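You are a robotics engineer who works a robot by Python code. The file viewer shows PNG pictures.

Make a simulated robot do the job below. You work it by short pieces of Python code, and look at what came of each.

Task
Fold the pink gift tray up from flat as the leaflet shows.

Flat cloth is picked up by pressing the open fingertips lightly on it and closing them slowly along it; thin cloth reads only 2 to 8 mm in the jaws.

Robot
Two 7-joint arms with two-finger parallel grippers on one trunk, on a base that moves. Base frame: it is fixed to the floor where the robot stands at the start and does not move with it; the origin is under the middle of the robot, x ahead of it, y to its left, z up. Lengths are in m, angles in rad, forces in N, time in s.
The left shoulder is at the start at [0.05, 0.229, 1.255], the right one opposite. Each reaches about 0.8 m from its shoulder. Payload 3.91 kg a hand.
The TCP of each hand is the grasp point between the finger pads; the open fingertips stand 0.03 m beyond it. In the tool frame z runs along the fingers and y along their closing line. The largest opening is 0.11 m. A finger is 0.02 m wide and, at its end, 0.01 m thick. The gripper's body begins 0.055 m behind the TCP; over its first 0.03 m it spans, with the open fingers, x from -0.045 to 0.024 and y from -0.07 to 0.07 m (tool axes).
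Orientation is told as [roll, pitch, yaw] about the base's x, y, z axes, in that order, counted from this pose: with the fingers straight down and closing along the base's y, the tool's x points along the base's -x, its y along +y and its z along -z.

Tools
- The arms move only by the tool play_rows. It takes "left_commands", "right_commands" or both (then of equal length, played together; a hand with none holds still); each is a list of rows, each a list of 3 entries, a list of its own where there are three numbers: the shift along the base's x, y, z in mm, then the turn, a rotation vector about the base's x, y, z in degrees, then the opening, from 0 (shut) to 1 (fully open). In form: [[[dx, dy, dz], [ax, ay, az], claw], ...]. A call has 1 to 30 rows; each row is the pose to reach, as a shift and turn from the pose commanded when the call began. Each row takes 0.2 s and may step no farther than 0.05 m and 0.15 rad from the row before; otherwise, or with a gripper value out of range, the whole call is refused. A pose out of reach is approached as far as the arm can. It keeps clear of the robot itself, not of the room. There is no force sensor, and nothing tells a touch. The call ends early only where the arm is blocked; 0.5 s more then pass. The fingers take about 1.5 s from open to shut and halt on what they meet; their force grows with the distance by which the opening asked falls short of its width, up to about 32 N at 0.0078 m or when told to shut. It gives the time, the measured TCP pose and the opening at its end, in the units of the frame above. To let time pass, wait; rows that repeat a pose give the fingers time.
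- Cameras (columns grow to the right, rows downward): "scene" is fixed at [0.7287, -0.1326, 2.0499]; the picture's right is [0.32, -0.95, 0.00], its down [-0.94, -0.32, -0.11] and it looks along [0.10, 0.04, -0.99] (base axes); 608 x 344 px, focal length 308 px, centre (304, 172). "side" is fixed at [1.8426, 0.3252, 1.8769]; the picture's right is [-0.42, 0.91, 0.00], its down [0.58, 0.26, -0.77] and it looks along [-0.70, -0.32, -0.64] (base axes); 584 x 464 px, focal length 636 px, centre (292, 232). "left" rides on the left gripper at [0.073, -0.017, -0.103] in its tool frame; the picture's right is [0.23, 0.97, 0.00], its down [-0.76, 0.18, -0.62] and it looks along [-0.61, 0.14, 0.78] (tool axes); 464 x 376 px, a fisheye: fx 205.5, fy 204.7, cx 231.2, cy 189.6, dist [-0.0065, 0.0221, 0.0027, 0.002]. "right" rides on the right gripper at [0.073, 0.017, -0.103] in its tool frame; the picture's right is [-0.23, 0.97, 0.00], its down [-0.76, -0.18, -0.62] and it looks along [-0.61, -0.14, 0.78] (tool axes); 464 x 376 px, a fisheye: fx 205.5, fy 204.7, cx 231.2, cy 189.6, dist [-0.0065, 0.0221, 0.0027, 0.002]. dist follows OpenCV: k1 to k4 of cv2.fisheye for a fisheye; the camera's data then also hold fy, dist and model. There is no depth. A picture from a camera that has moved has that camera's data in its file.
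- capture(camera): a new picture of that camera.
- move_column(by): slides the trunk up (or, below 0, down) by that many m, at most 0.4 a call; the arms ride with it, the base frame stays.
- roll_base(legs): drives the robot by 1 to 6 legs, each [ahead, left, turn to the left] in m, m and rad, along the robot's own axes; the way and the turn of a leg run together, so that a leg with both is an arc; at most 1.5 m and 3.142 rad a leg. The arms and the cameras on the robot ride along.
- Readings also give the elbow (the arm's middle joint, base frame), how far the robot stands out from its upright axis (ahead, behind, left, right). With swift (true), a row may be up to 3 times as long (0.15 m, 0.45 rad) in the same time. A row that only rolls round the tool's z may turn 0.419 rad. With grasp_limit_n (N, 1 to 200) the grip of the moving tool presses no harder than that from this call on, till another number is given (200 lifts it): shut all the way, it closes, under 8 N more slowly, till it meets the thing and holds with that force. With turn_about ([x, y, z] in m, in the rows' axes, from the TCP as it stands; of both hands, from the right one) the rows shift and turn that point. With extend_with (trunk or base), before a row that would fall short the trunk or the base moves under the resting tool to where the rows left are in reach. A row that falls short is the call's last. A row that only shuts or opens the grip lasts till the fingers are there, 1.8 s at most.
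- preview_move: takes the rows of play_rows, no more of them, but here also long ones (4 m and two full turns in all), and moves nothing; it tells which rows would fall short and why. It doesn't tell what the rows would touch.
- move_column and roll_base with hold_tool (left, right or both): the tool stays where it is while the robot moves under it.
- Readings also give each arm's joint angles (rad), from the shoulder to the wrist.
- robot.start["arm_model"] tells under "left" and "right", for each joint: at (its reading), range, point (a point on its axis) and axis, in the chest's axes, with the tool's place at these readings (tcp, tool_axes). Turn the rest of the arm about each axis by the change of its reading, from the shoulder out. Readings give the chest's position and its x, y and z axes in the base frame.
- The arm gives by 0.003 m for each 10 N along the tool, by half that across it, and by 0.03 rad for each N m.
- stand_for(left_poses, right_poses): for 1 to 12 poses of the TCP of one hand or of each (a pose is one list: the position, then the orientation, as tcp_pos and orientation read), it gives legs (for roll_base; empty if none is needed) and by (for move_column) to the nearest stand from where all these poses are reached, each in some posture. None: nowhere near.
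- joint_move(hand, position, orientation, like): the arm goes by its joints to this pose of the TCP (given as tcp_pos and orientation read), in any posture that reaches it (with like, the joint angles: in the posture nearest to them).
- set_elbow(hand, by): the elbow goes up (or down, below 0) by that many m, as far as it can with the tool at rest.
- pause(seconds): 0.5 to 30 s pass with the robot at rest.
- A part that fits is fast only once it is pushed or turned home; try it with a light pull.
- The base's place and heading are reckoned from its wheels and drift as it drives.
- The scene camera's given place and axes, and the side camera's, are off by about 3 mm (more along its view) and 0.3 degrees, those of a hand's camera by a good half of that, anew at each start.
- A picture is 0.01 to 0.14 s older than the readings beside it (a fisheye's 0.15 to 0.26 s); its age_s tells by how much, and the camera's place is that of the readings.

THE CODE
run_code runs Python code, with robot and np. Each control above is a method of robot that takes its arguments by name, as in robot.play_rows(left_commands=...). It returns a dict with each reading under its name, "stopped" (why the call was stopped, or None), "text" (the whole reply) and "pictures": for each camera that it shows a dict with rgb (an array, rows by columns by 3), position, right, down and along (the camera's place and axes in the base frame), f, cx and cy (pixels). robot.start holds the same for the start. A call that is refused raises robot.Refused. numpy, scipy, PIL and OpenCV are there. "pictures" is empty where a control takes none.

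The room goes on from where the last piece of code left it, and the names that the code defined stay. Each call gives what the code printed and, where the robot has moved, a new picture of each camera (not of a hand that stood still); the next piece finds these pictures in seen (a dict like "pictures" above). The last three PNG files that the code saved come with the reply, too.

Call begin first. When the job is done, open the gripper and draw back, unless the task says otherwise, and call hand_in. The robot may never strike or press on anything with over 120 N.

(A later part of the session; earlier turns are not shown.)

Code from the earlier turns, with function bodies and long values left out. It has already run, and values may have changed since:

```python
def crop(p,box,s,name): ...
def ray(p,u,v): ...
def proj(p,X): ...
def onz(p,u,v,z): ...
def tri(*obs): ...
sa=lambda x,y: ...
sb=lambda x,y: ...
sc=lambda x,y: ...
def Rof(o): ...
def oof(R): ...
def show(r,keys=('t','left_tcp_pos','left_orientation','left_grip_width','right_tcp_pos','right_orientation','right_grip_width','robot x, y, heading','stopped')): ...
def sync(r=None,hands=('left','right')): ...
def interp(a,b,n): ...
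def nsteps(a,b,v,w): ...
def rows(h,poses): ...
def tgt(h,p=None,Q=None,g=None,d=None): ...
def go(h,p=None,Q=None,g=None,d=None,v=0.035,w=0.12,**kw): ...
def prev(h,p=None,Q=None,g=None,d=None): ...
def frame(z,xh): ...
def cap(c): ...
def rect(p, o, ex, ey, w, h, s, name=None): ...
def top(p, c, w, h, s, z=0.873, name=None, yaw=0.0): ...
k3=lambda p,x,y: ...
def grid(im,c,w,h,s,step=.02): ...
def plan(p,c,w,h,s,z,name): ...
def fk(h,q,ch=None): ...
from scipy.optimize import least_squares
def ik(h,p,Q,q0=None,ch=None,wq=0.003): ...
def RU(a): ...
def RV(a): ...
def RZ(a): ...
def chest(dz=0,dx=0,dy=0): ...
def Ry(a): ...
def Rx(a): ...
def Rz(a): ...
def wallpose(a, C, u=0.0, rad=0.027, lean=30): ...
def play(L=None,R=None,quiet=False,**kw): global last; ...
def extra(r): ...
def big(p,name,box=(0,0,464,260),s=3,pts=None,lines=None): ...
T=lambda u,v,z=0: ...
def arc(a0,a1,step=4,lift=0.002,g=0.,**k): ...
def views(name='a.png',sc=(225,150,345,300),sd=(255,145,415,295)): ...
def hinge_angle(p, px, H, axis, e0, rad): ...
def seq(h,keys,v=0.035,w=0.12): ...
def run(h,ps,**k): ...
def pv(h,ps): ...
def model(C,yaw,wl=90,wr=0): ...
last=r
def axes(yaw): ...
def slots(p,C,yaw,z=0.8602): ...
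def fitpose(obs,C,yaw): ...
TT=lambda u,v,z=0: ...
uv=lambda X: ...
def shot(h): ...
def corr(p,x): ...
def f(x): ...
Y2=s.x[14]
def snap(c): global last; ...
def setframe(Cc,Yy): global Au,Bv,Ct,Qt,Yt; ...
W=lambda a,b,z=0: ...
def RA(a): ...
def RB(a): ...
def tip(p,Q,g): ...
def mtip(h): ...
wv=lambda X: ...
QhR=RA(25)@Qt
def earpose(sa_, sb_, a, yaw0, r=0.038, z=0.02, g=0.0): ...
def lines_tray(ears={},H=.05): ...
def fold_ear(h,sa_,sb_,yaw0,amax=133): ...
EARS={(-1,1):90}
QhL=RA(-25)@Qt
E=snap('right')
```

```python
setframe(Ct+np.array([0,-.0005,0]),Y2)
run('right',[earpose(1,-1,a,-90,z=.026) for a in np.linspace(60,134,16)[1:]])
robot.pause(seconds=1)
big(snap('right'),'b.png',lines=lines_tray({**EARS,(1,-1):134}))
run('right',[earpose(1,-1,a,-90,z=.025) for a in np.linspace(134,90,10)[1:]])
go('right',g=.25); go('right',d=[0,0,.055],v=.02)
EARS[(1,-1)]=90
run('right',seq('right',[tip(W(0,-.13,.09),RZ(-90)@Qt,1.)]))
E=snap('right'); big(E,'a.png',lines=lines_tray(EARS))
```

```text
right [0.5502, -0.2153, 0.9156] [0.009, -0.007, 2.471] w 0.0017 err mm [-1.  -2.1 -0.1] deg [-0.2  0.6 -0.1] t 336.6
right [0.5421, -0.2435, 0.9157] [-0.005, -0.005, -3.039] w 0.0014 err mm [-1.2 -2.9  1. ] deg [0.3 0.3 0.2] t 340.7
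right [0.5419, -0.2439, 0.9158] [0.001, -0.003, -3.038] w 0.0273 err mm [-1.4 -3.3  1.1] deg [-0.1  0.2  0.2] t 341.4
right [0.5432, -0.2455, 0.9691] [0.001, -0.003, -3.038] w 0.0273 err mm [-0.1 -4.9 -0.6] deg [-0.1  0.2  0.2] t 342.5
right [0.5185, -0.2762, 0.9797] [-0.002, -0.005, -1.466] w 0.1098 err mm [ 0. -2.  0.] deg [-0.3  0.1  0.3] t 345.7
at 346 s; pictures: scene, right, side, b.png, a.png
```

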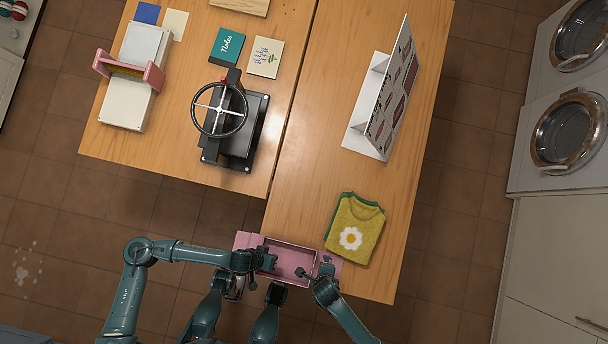

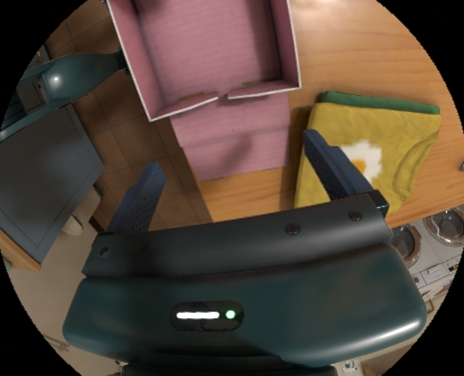

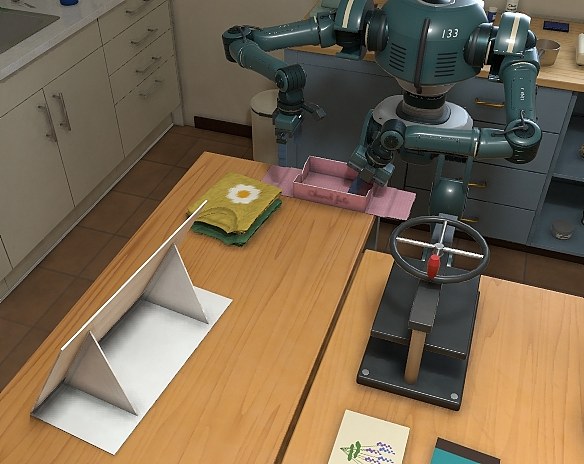

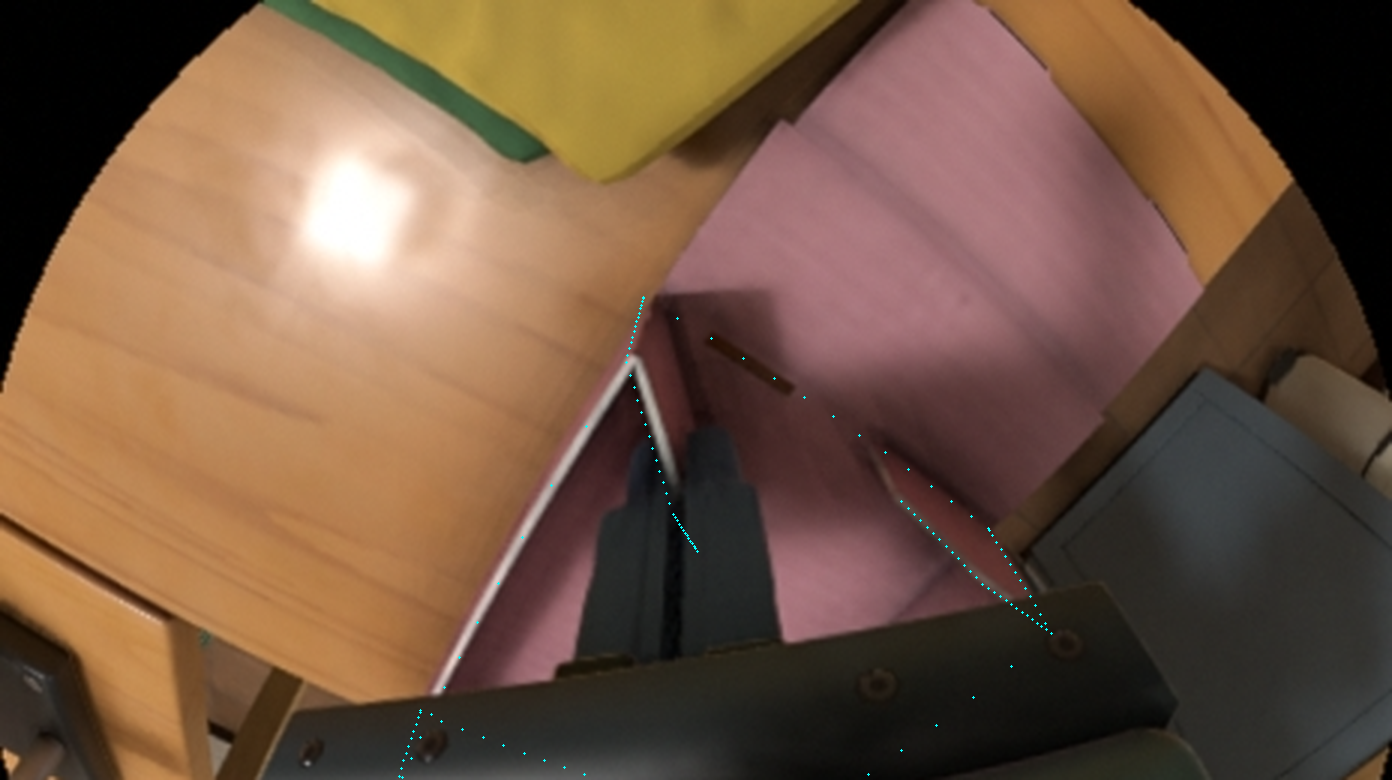

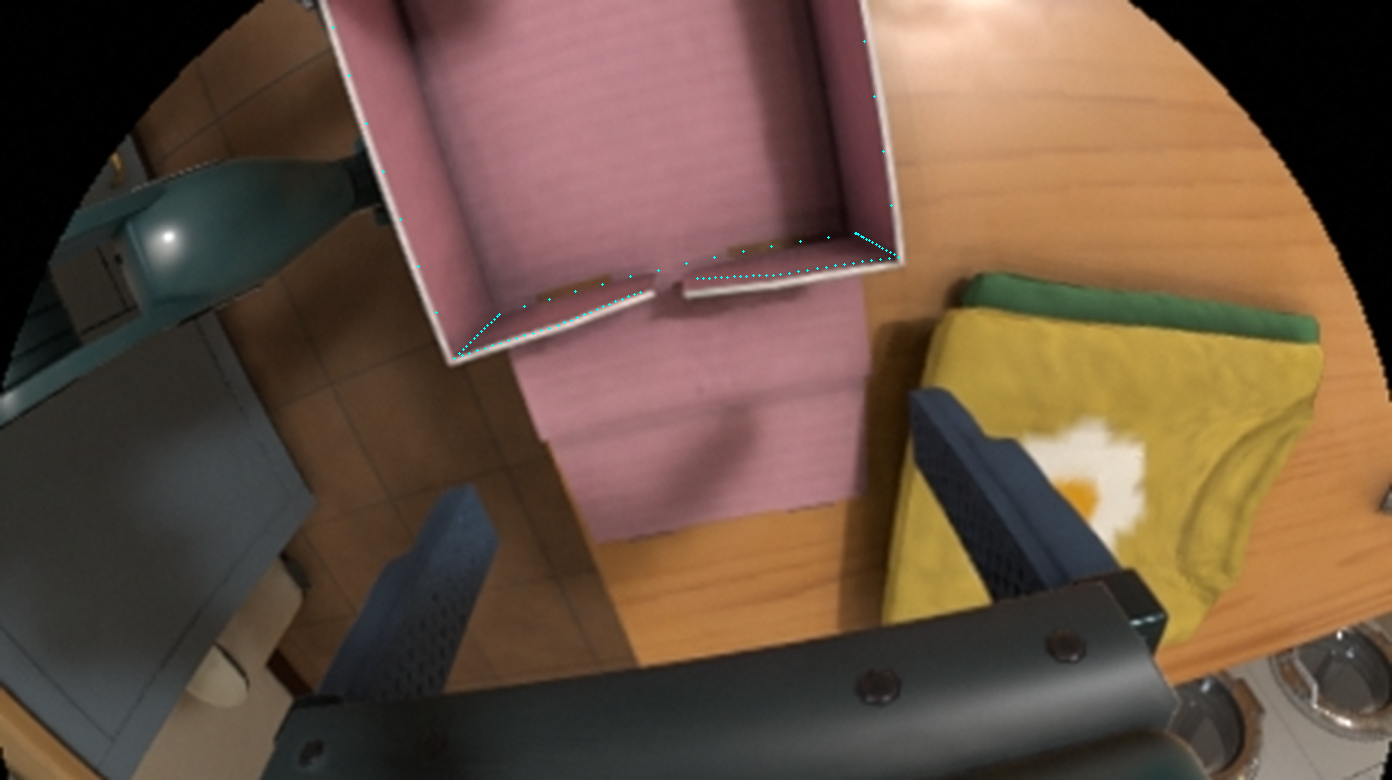

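```python
o=slots(E,Ct,Y2); print(len(o))
run('left',seq('left',[tip(W(0,.045,.08),QhL,0.),tip(W(0,.15,.10),QhL,1.)]),grasp_limit_n=32)
run('right',seq('right',[tip(W(0,-.05,.08),QhR,0.)]))
run('right',seq('right',[tip(W(0,-.04,.016),QhR,0.)],v=.02))
for z in (.009,.005,.002):
    run('right',[tip(W(0,-.04,z),QhR,0.)]*2,quiet=True); print(z,wv(mtip('right')))
B=snap('left'); big(B,'a.png',lines=lines_tray(EARS))
E=snap('right'); big(E,'b.png',lines=lines_tray(EARS))
HE=.1
def endpose(a,rad=.084,lean=20,lift=0.001,g=0.):
    Q=RA(a-90)@RB(-lean)@Qt
    return tip(W(0,HE,lift)+RA(a)@(Bv*rad),Q,g)
print(last['left_joint angles'],last['left_elbow'])
q=None
for a,rad in ((60,.15),(30,.15),(0,.15),(0,.084),(30,.084),(60,.084),(92,.084)):
    p,Q,_=endpose(a,rad); q,e=ik('left',p,Q,q); print(np.round(q,2),round(e,4),np.round(fk('left',q)[2][3],2))
```

```text
2
left [0.4897, 0.0151, 0.9855] [-0.435, 0.007, 0.1] w 0.0975 err mm [ 0.4 -1.9 -1.4] deg [0.  0.4 0. ] t 348.1
right [0.511, -0.2084, 0.9649] [0.44, -0.003, 0.105] w 0.0634 err mm [-0.8 -1.2 -2. ] deg [ 0.2 -0.1  0.3] t 351.4
right [0.5113, -0.2001, 0.9019] [0.44, -0.004, 0.106] w 0.0441 err mm [ 0.5 -2.8 -1. ] deg [ 0.2 -0.2  0.4] t 352.8
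0.009 [  0.4 -42.4  12.2]
0.005 [  2.  -43.    8.1]
0.002 [  0.6 -41.5   4.8]
[1.361, 0.595, -1.4, 2.014, -1.632, 1.262, -1.735] [0.3863, 0.3769, 1.125]
[ 1.33  0.76 -1.35  2.34 -2.03  1.22 -1.45] 0.0001 [0.35 0.42 1.12]
[ 1.02  1.22 -1.5   2.27 -1.8   0.28 -2.  ] 0.0002 [0.22 0.49 1.11]
[ 0.96  1.05 -1.93  1.78 -2.44 -0.76 -1.4 ] 0.0002 [0.25 0.47 1.07]
[ 0.88  0.91 -1.83  1.81 -2.31 -0.61 -1.55] 0.0 [0.27 0.44 1.04]
[ 1.01  1.   -1.6   2.21 -2.47  0.3  -1.38] 0.0001 [0.27 0.46 1.08]
[ 1.39  0.65 -1.64  2.26 -2.23  1.07 -1.29] 0.0001 [0.38 0.39 1.13]
[ 1.59  0.1  -1.67  1.9  -1.91  1.59 -1.32] 0.0001 [0.45 0.24 1.18]
at 357 s; pictures: scene, right, left, side, a.png, b.png
```

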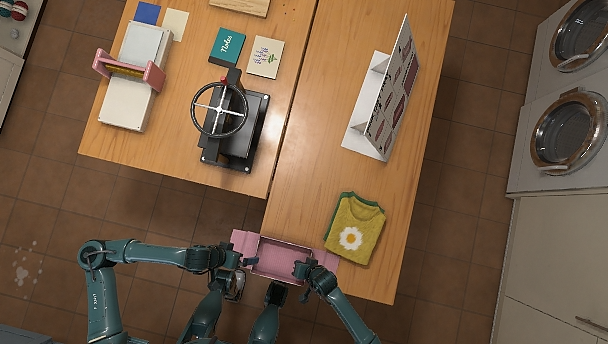

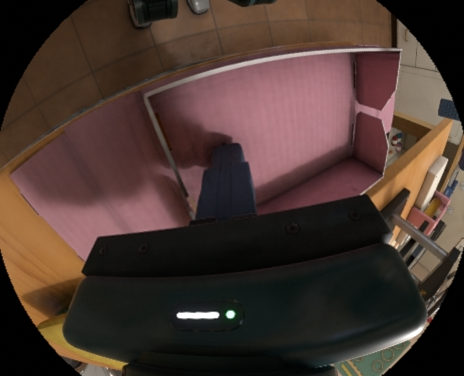

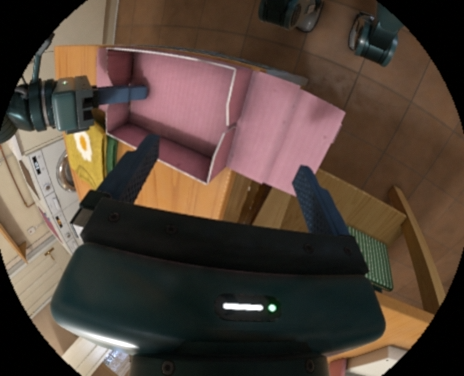

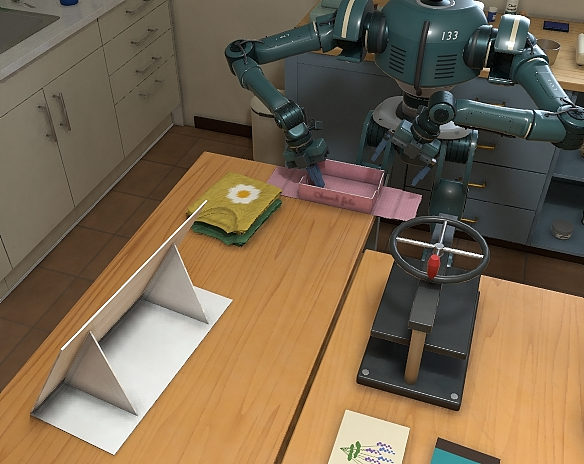

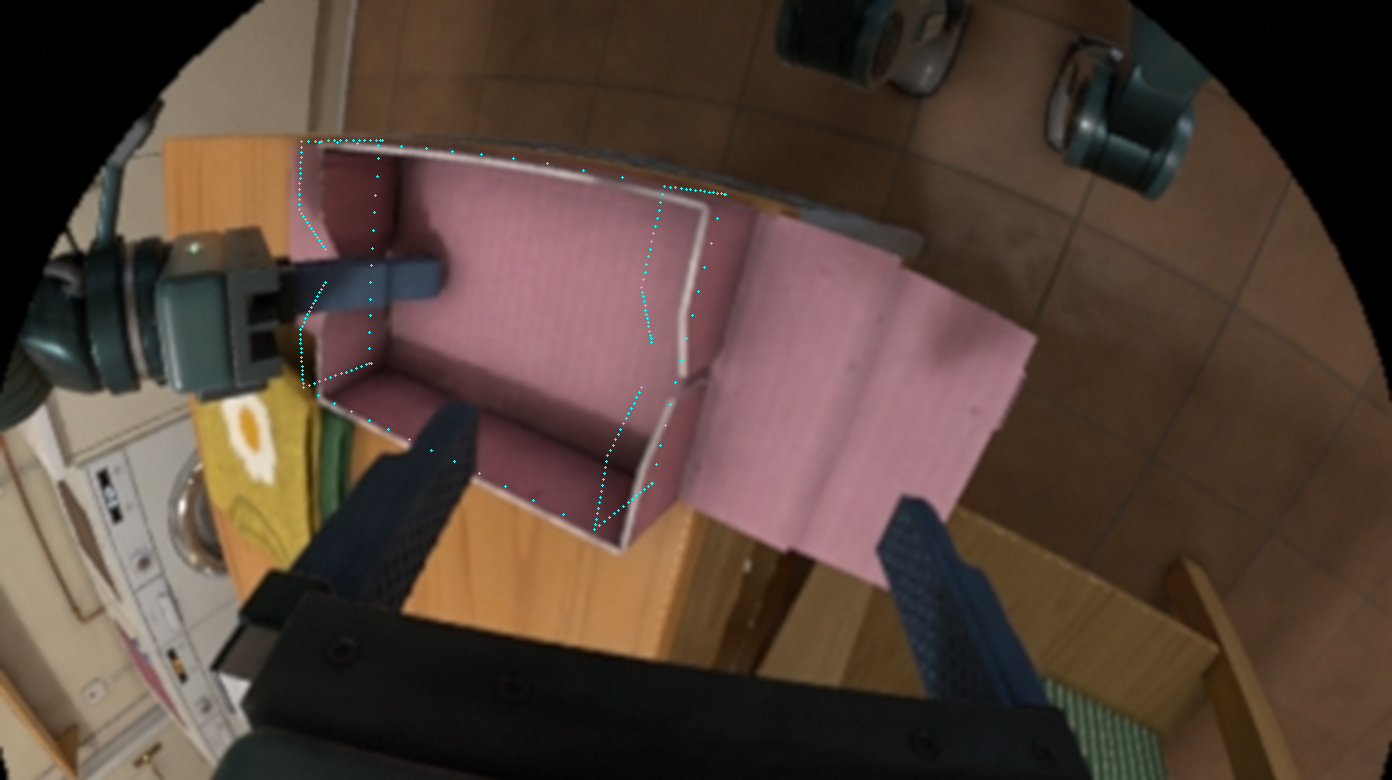

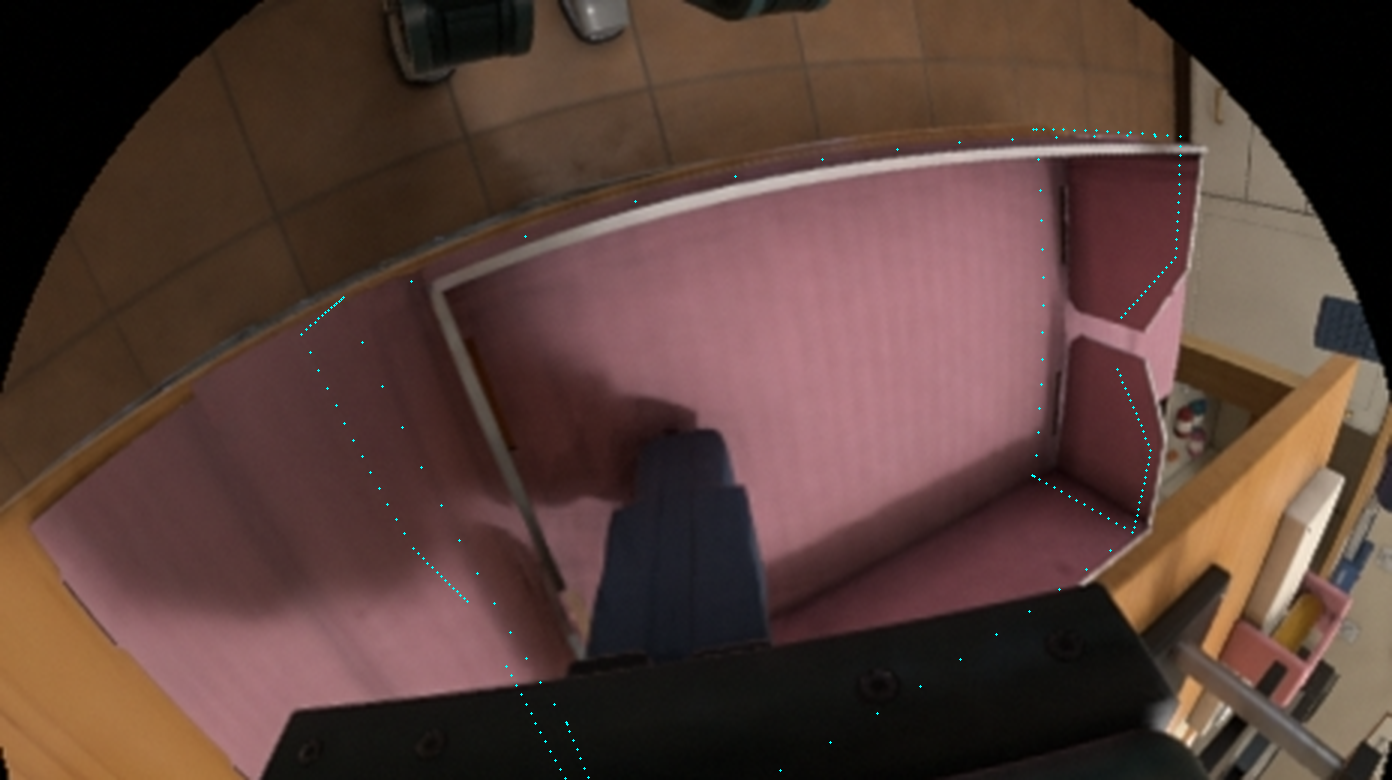

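```python
def fitcorners(obs,free=False):
    def f(x):
        a,b=axes(x[2]+np.pi/2);res=[]
        hw,hl,H=(x[3:6] if free else (.0672,.0995,.05))
        for p,(px,py),(sa_,sb_) in obs:
            X=np.array([x[0],x[1],Ct[2]+H])+a*sa_*hw+b*sb_*hl
            res+=list(proj(p,X)[0]-k3(p,px,py)[1:])
        return res
    s=least_squares(f,[Ct[0],Ct[1],Yt]+([.066,.099,.05] if free else []),x_scale=.001)
    print(s.x,np.round(s.fun,1)); return np.array([s.x[0],s.x[1],Ct[2]]),s.x[2]
obs=[(B,(706,207),(-1,1)),(B,(622,550),(1,1)),(B,(322,147),(-1,-1)),(B,(319,397),(1,-1)),(E,(437,291),(-1,-1)),(E,(1203,150),(-1,1)),(E,(1147,528),(1,1))]
c_,y_=fitcorners(obs,True); print(wv(c_))
setframe(c_,y_); print(uv(Ct), wv(mtip('right')), last['right_grip_width'])
big(B,'a.png',lines=lines_tray(EARS)); big(E,'b.png',lines=lines_tray(EARS))
for n,(x,y) in dict(tipN=(1036,340),hingeN=(899,260),hingeF=(785,552),creaseN=(757,212),creaseF=(683,500)).items(): print(n,wv(onz(*k3(B,x,y),Ct[2]-.001)))
```

```text
[ 0.5068 -0.129  -1.479   0.0658  0.0974  0.0501] [-0.6  0.6  0.   0.3 -0.2  0.1  0.3  0.7 -0.2 -0.4 -0.6  0.2  0.8 -0.7]
[ 2.8 15.6  0. ]
[-0.119  -0.0209  0.    ] [ -1.6 -57.1   4.8] 0.0
tipN [-60.2 207.5  -1. ]
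hingeN [-66.5 151.9  -1. ]
hingeF [ 66.8 151.7  -1. ]
creaseN [-66.2  96.5  -1. ]
creaseF [64.7 99.7 -1. ]
at 357 s; pictures: a.png, b.png
```

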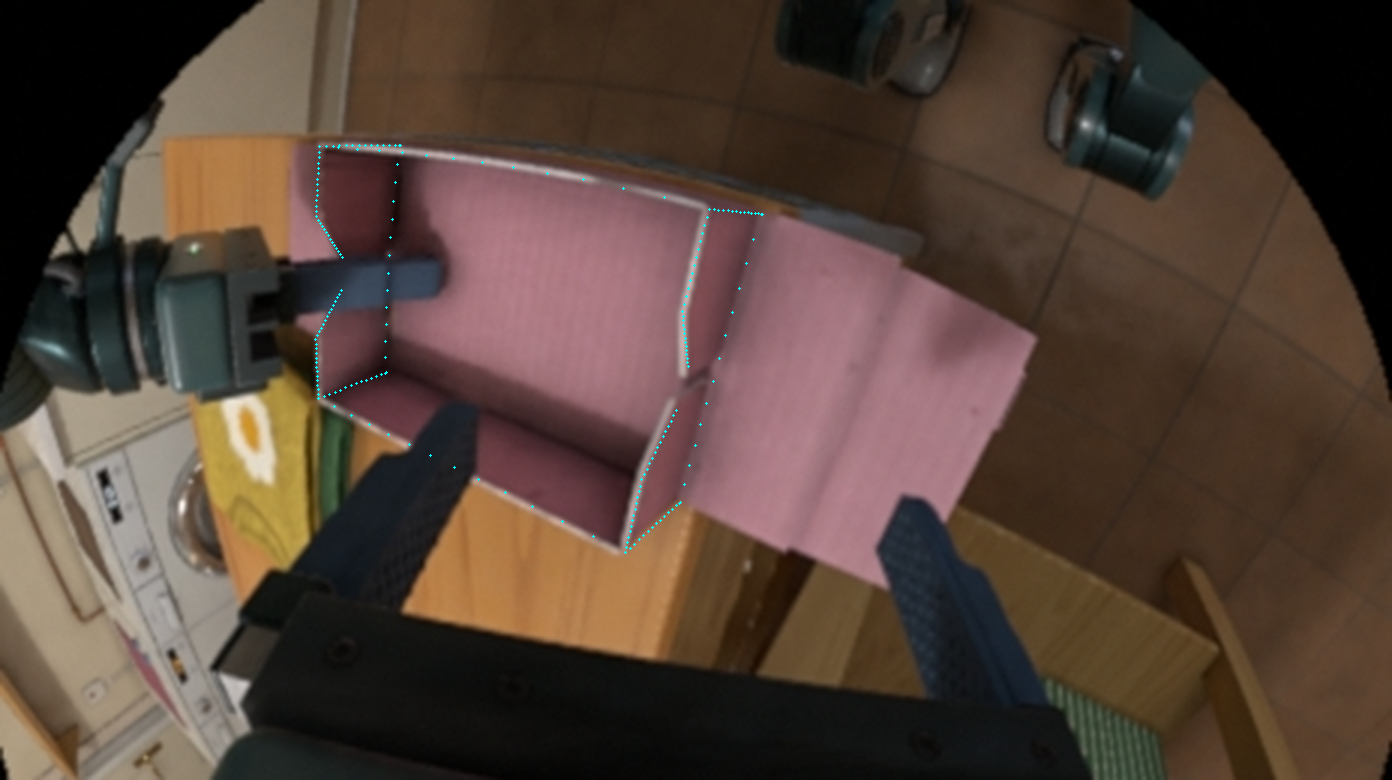

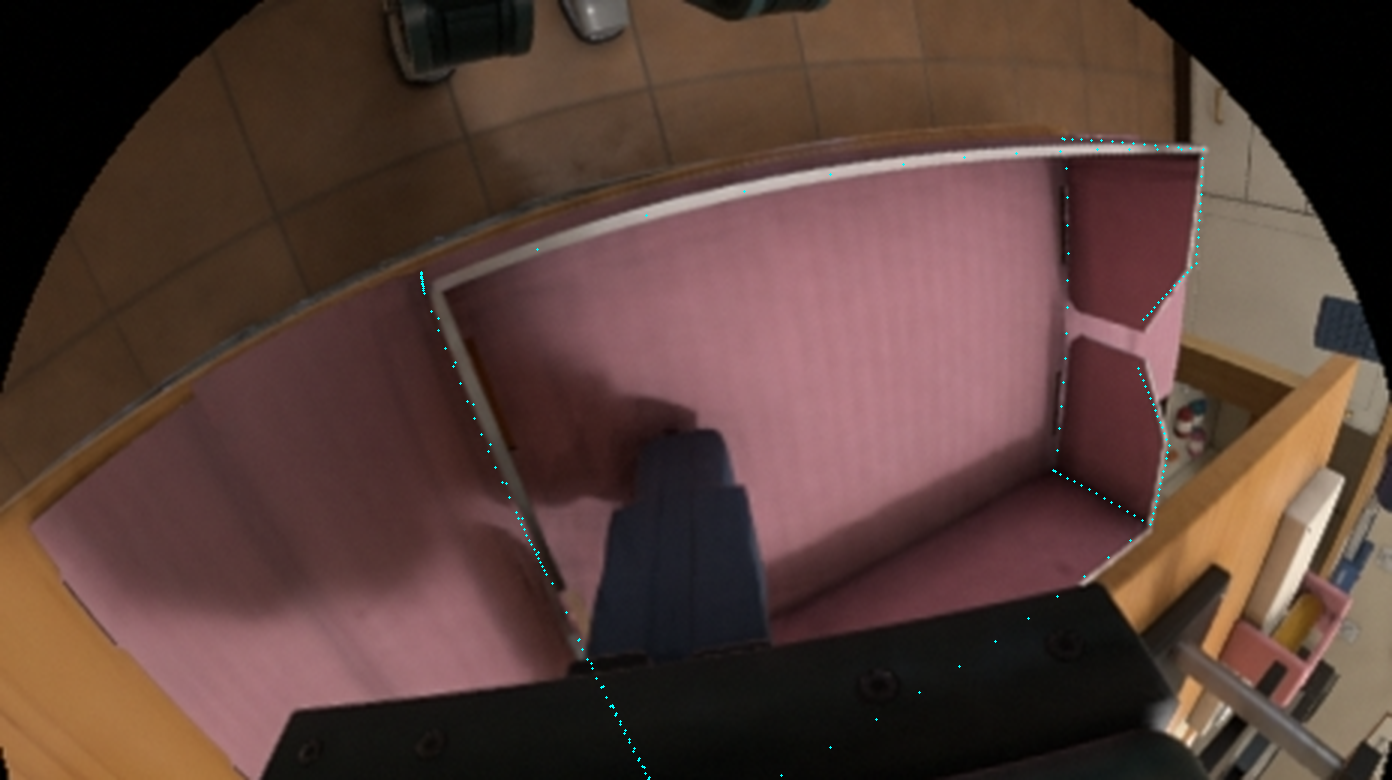

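```python
HW,HL,HE=.0658,.0974,.0995
def grip(h,g,n=None):
    kw={} if n is None else dict(grasp_limit_n=n)
    go(h,g=g,quiet=True,**kw)
    for i in range(4):
        w=last[h+'_grip_width']; go(h,quiet=True)
        if abs(last[h+'_grip_width']-w)<.0004: break
    print(h,'grip',last[h+'_grip_width'])
grip('left',.35)
run('left',seq('left',[endpose(45,.16,g=.35)]))
print(last['left_joint angles'],last['left_elbow'])
run('left',seq('left',[endpose(20,.15,g=.35),endpose(0,.135,g=.35,lift=-.002)],v=.025))
print(last['left_joint angles'],last['left_elbow'])
B=snap('left'); big(B,'a.png',lines=[(W(-.06,.207),W(.06,.207)),(W(-.066,.152),W(.066,.152)),(W(-.066,.0995),W(.066,.0995))])
```

```text
left grip 0.0388
left [0.4736, 0.1021, 0.9934] [-0.821, -0.24, 0.342] w 0.0388 err mm [-1.7  0.4 -0.4] deg [-0.3  0.1 -0.2] t 359.7
[1.112, 1.141, -1.304, 2.365, -1.918, 0.754, -1.747] [0.2477, 0.4817, 1.1168]
left [0.4703, 0.1323, 0.8594] [-1.57, 0.005, 0.438] w 0.0388 err mm [-2.2  0.7  1.7] deg [-0.1  0.3 -0.2] t 363.9
[-0.162, 0.014, 0.258, 1.829, -1.529, 1.464, -3.032] [0.1043, 0.2044, 0.8489]
at 364 s; pictures: scene, left, side, a.png
```

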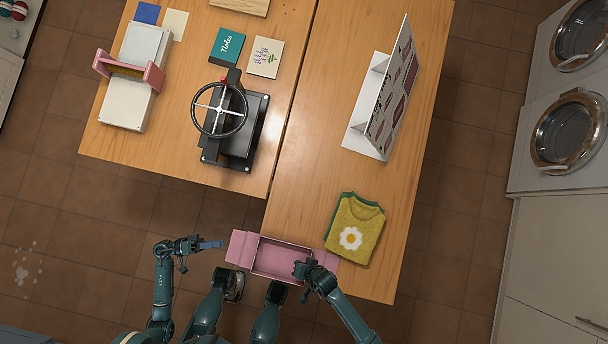

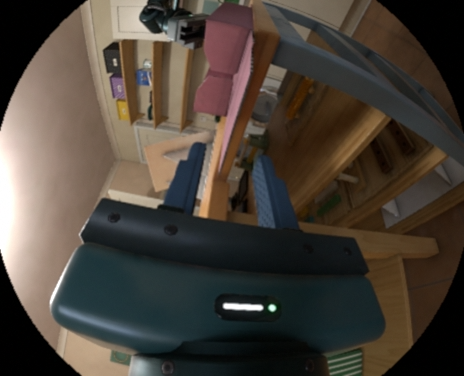

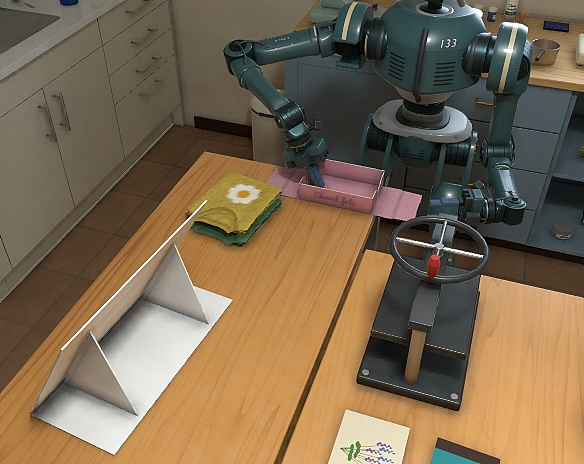

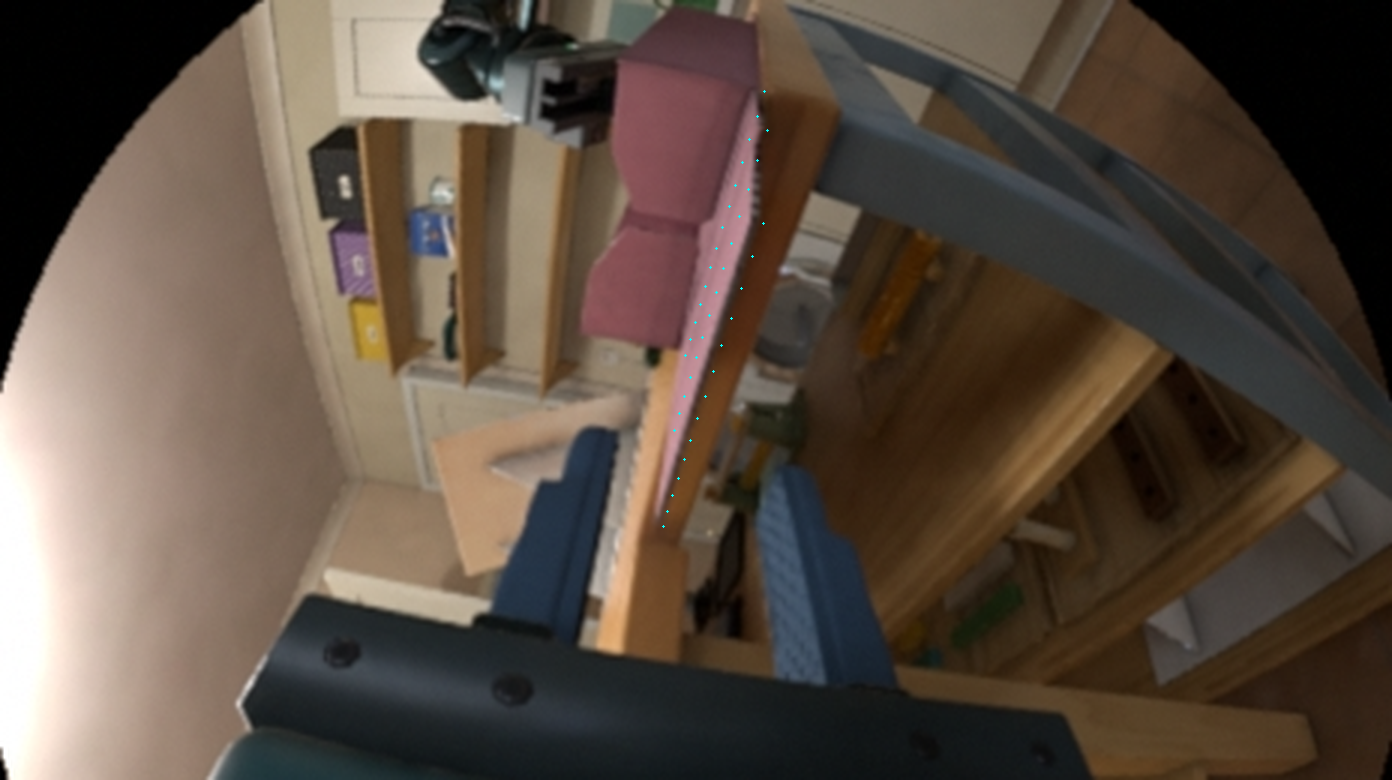

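```python
for lean in (20,30,10):
    print(lean); pv('left',seq('left',[endpose(0,.135,lean=lean,g=.35),endpose(0,.084,lean=lean,g=.35)],v=.015)+[endpose(a,lean=lean) for a in np.arange(5,93,5)])
print('tilted'); pv('left',seq('left',[endpose(0,.135,g=.35)],v=.015)+[tip(W(0,HE+r_,0),endpose(10)[1],.35) for r_ in (.135,.12,.1,.084)]+[endpose(a) for a in np.arange(10,93,5)])
```

```text
20
every row is in reach
30
every row is in reach
10
every row is in reach
tilted
every row is in reach
at 364 s; pictures: scene, side
```

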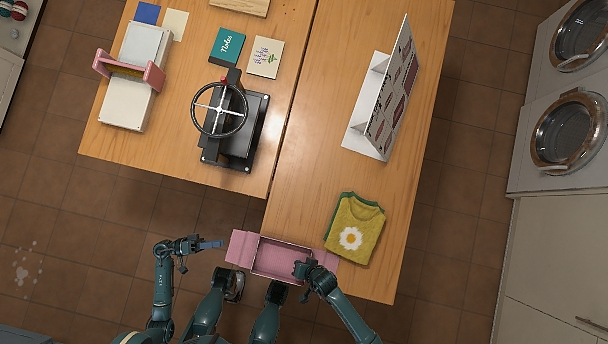

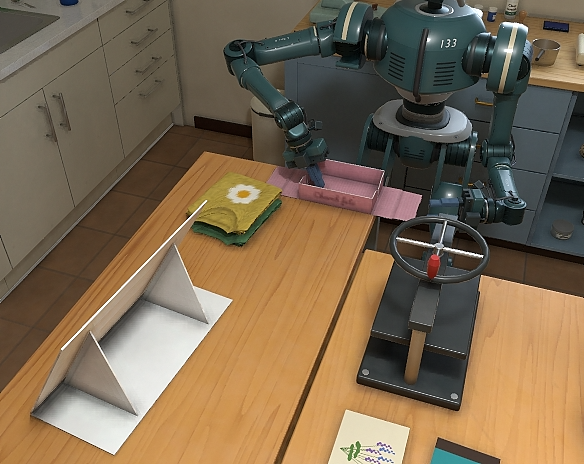

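```python
run('left',seq('left',[endpose(0,.084,g=.35,lift=0)],v=.015))
grip('left',0.,10)
run('left',[endpose(a) for a in np.arange(4,61,4)])
print(last['left_joint angles'],last['left_elbow'])
E=snap('right'); big(E,'a.png',box=(232,0,464,240),s=4)
B=snap('left'); big(B,'b.png',lines=lines_tray(EARS))
views('c.png',sc=(200,190,360,320),sd=(255,125,455,255))
```

```text
left [0.4785, 0.0802, 0.8621] [-1.568, 0.001, 0.436] w 0.0388 err mm [ 1.3 -0.7  2.4] deg [ 0.1  0.1 -0.3] t 366.0
left grip 0.0014
left [0.4836, 0.0261, 0.9588] [-0.554, -0.297, 0.275] w 0.0014 err mm [1.3 1.1 0.9] deg [-0.2  0.2  0.1] t 373.3
[1.136, 0.691, -1.356, 2.265, -2.218, 1.208, -1.484] [0.3511, 0.4028, 1.0739]
at 374 s; pictures: scene, left, side, a.png, b.png, c.png
```

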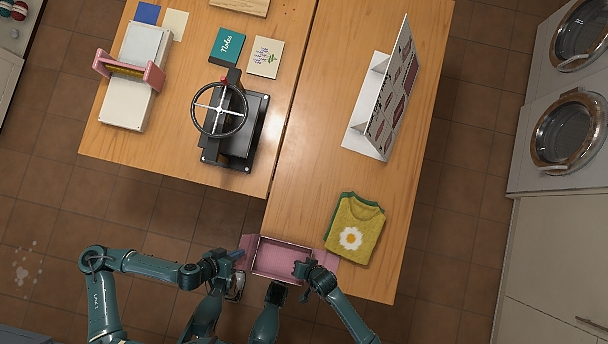

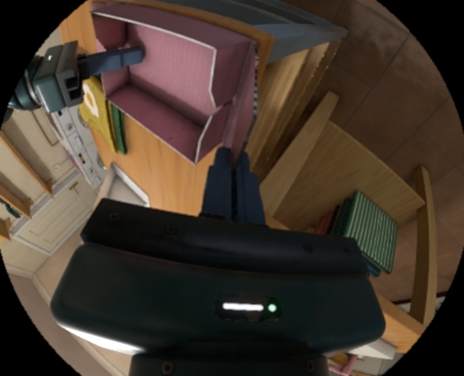

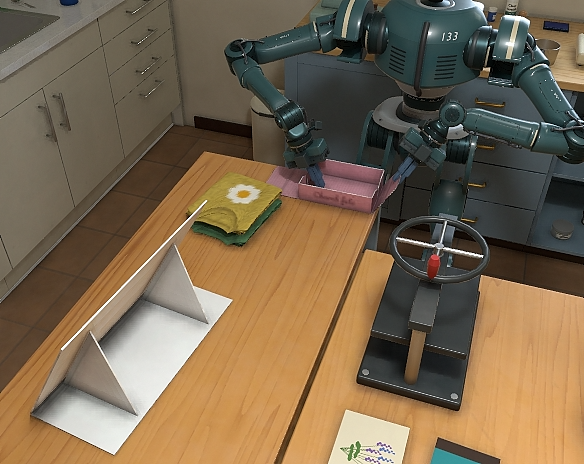

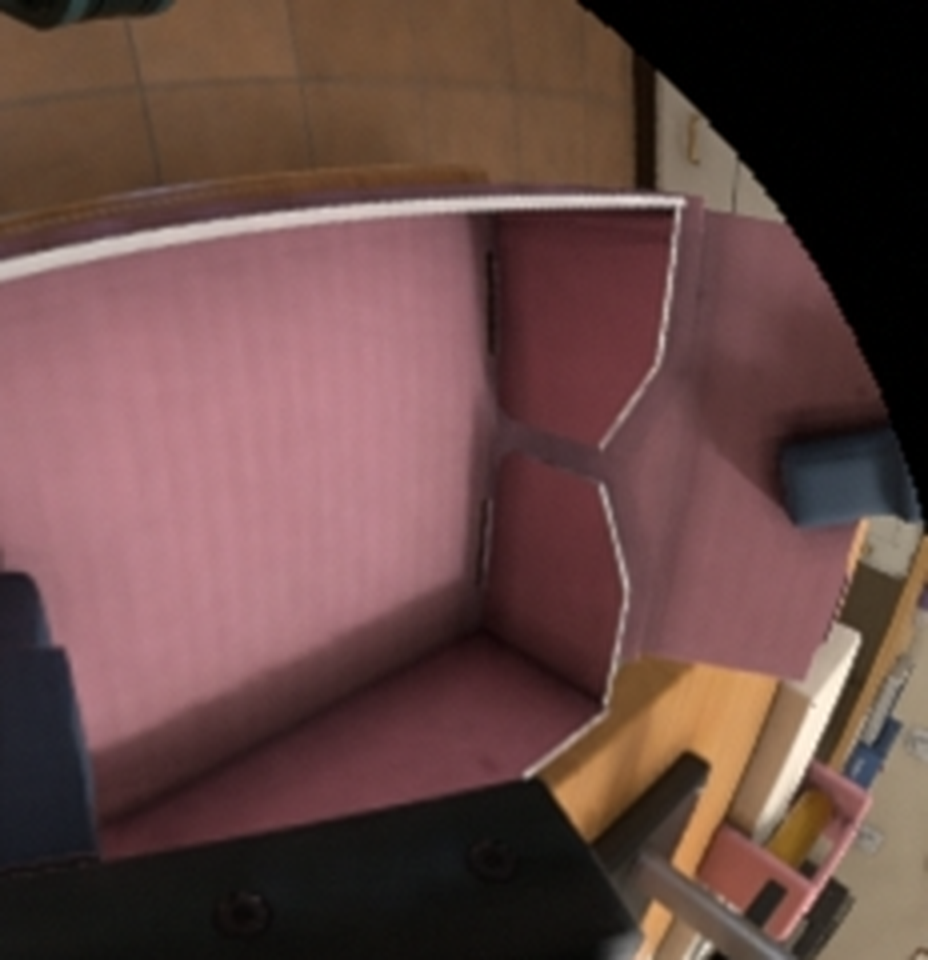

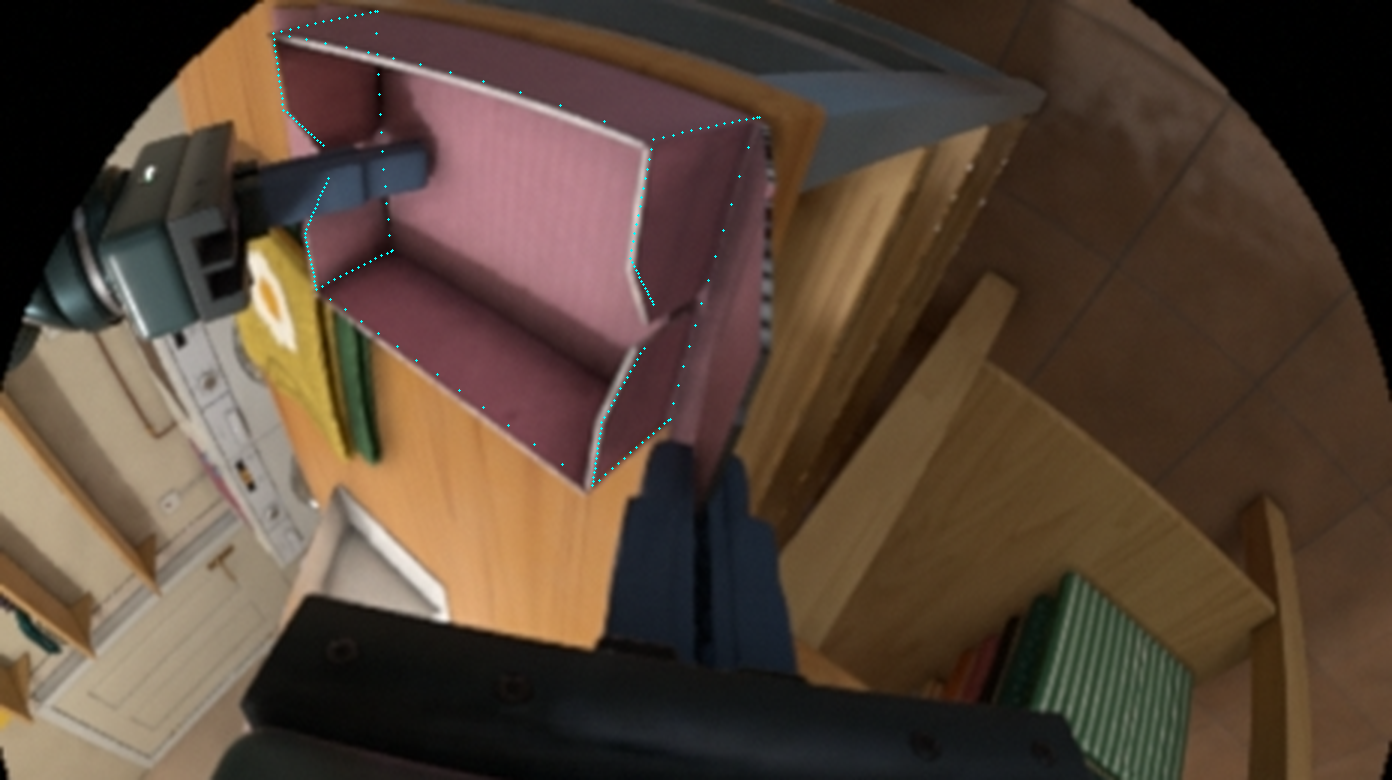

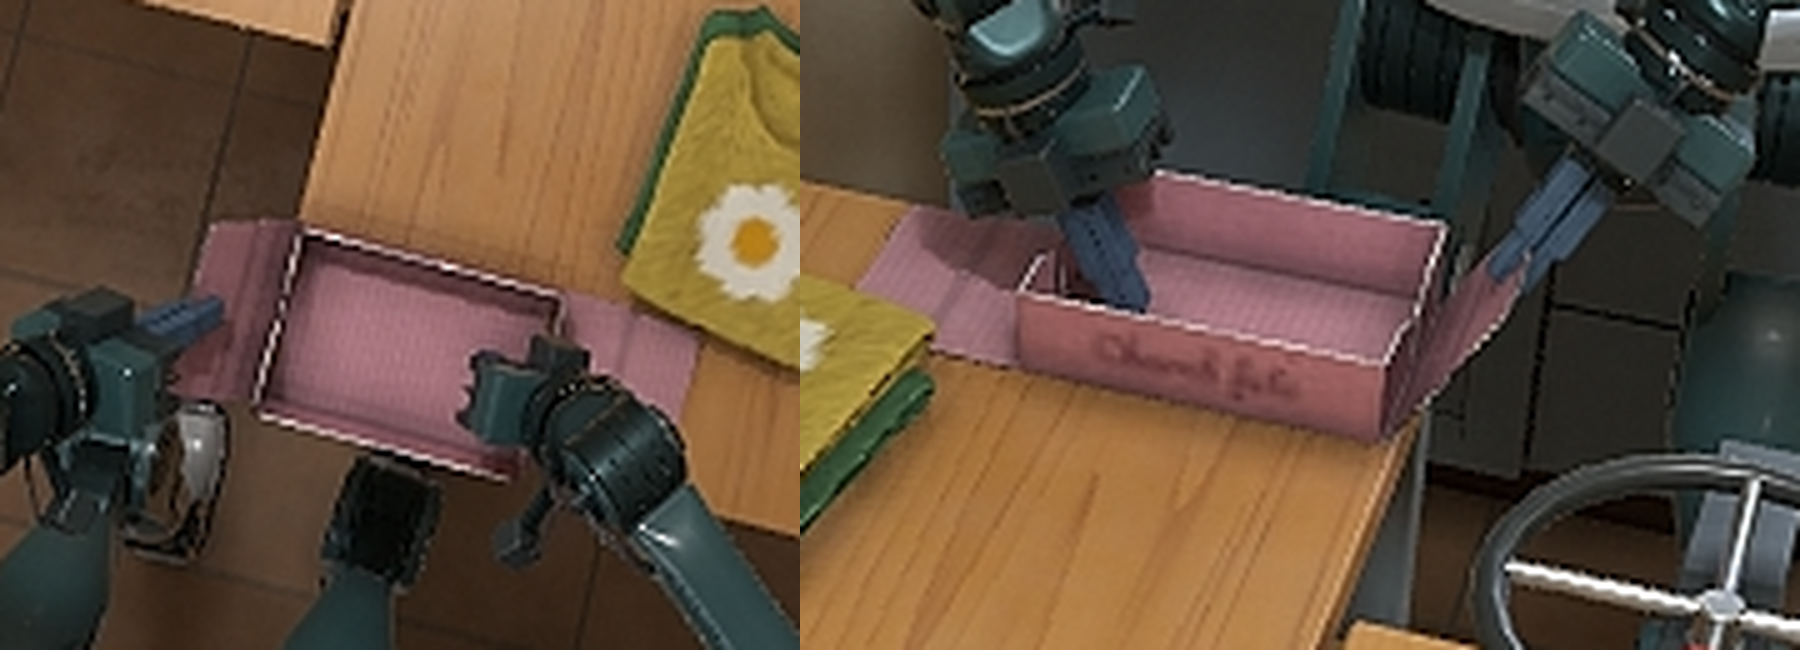

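```python
run('left',[endpose(a) for a in np.linspace(60,92,9)[1:]])
robot.pause(seconds=1)
E=snap('right'); big(E,'a.png',box=(232,0,464,240),s=4)
B=snap('left'); big(B,'b.png',lines=lines_tray(EARS))
views('c.png',sc=(200,190,360,320),sd=(255,125,455,255))
```

```text
left [0.4873, -0.0331, 0.9736] [0.044, -0.344, 0.083] w 0.0014 err mm [-0.5  1.7  0.8] deg [0.3 0.3 0.4] t 376.6
at 379 s; pictures: scene, left, side, a.png, b.png, c.png
```

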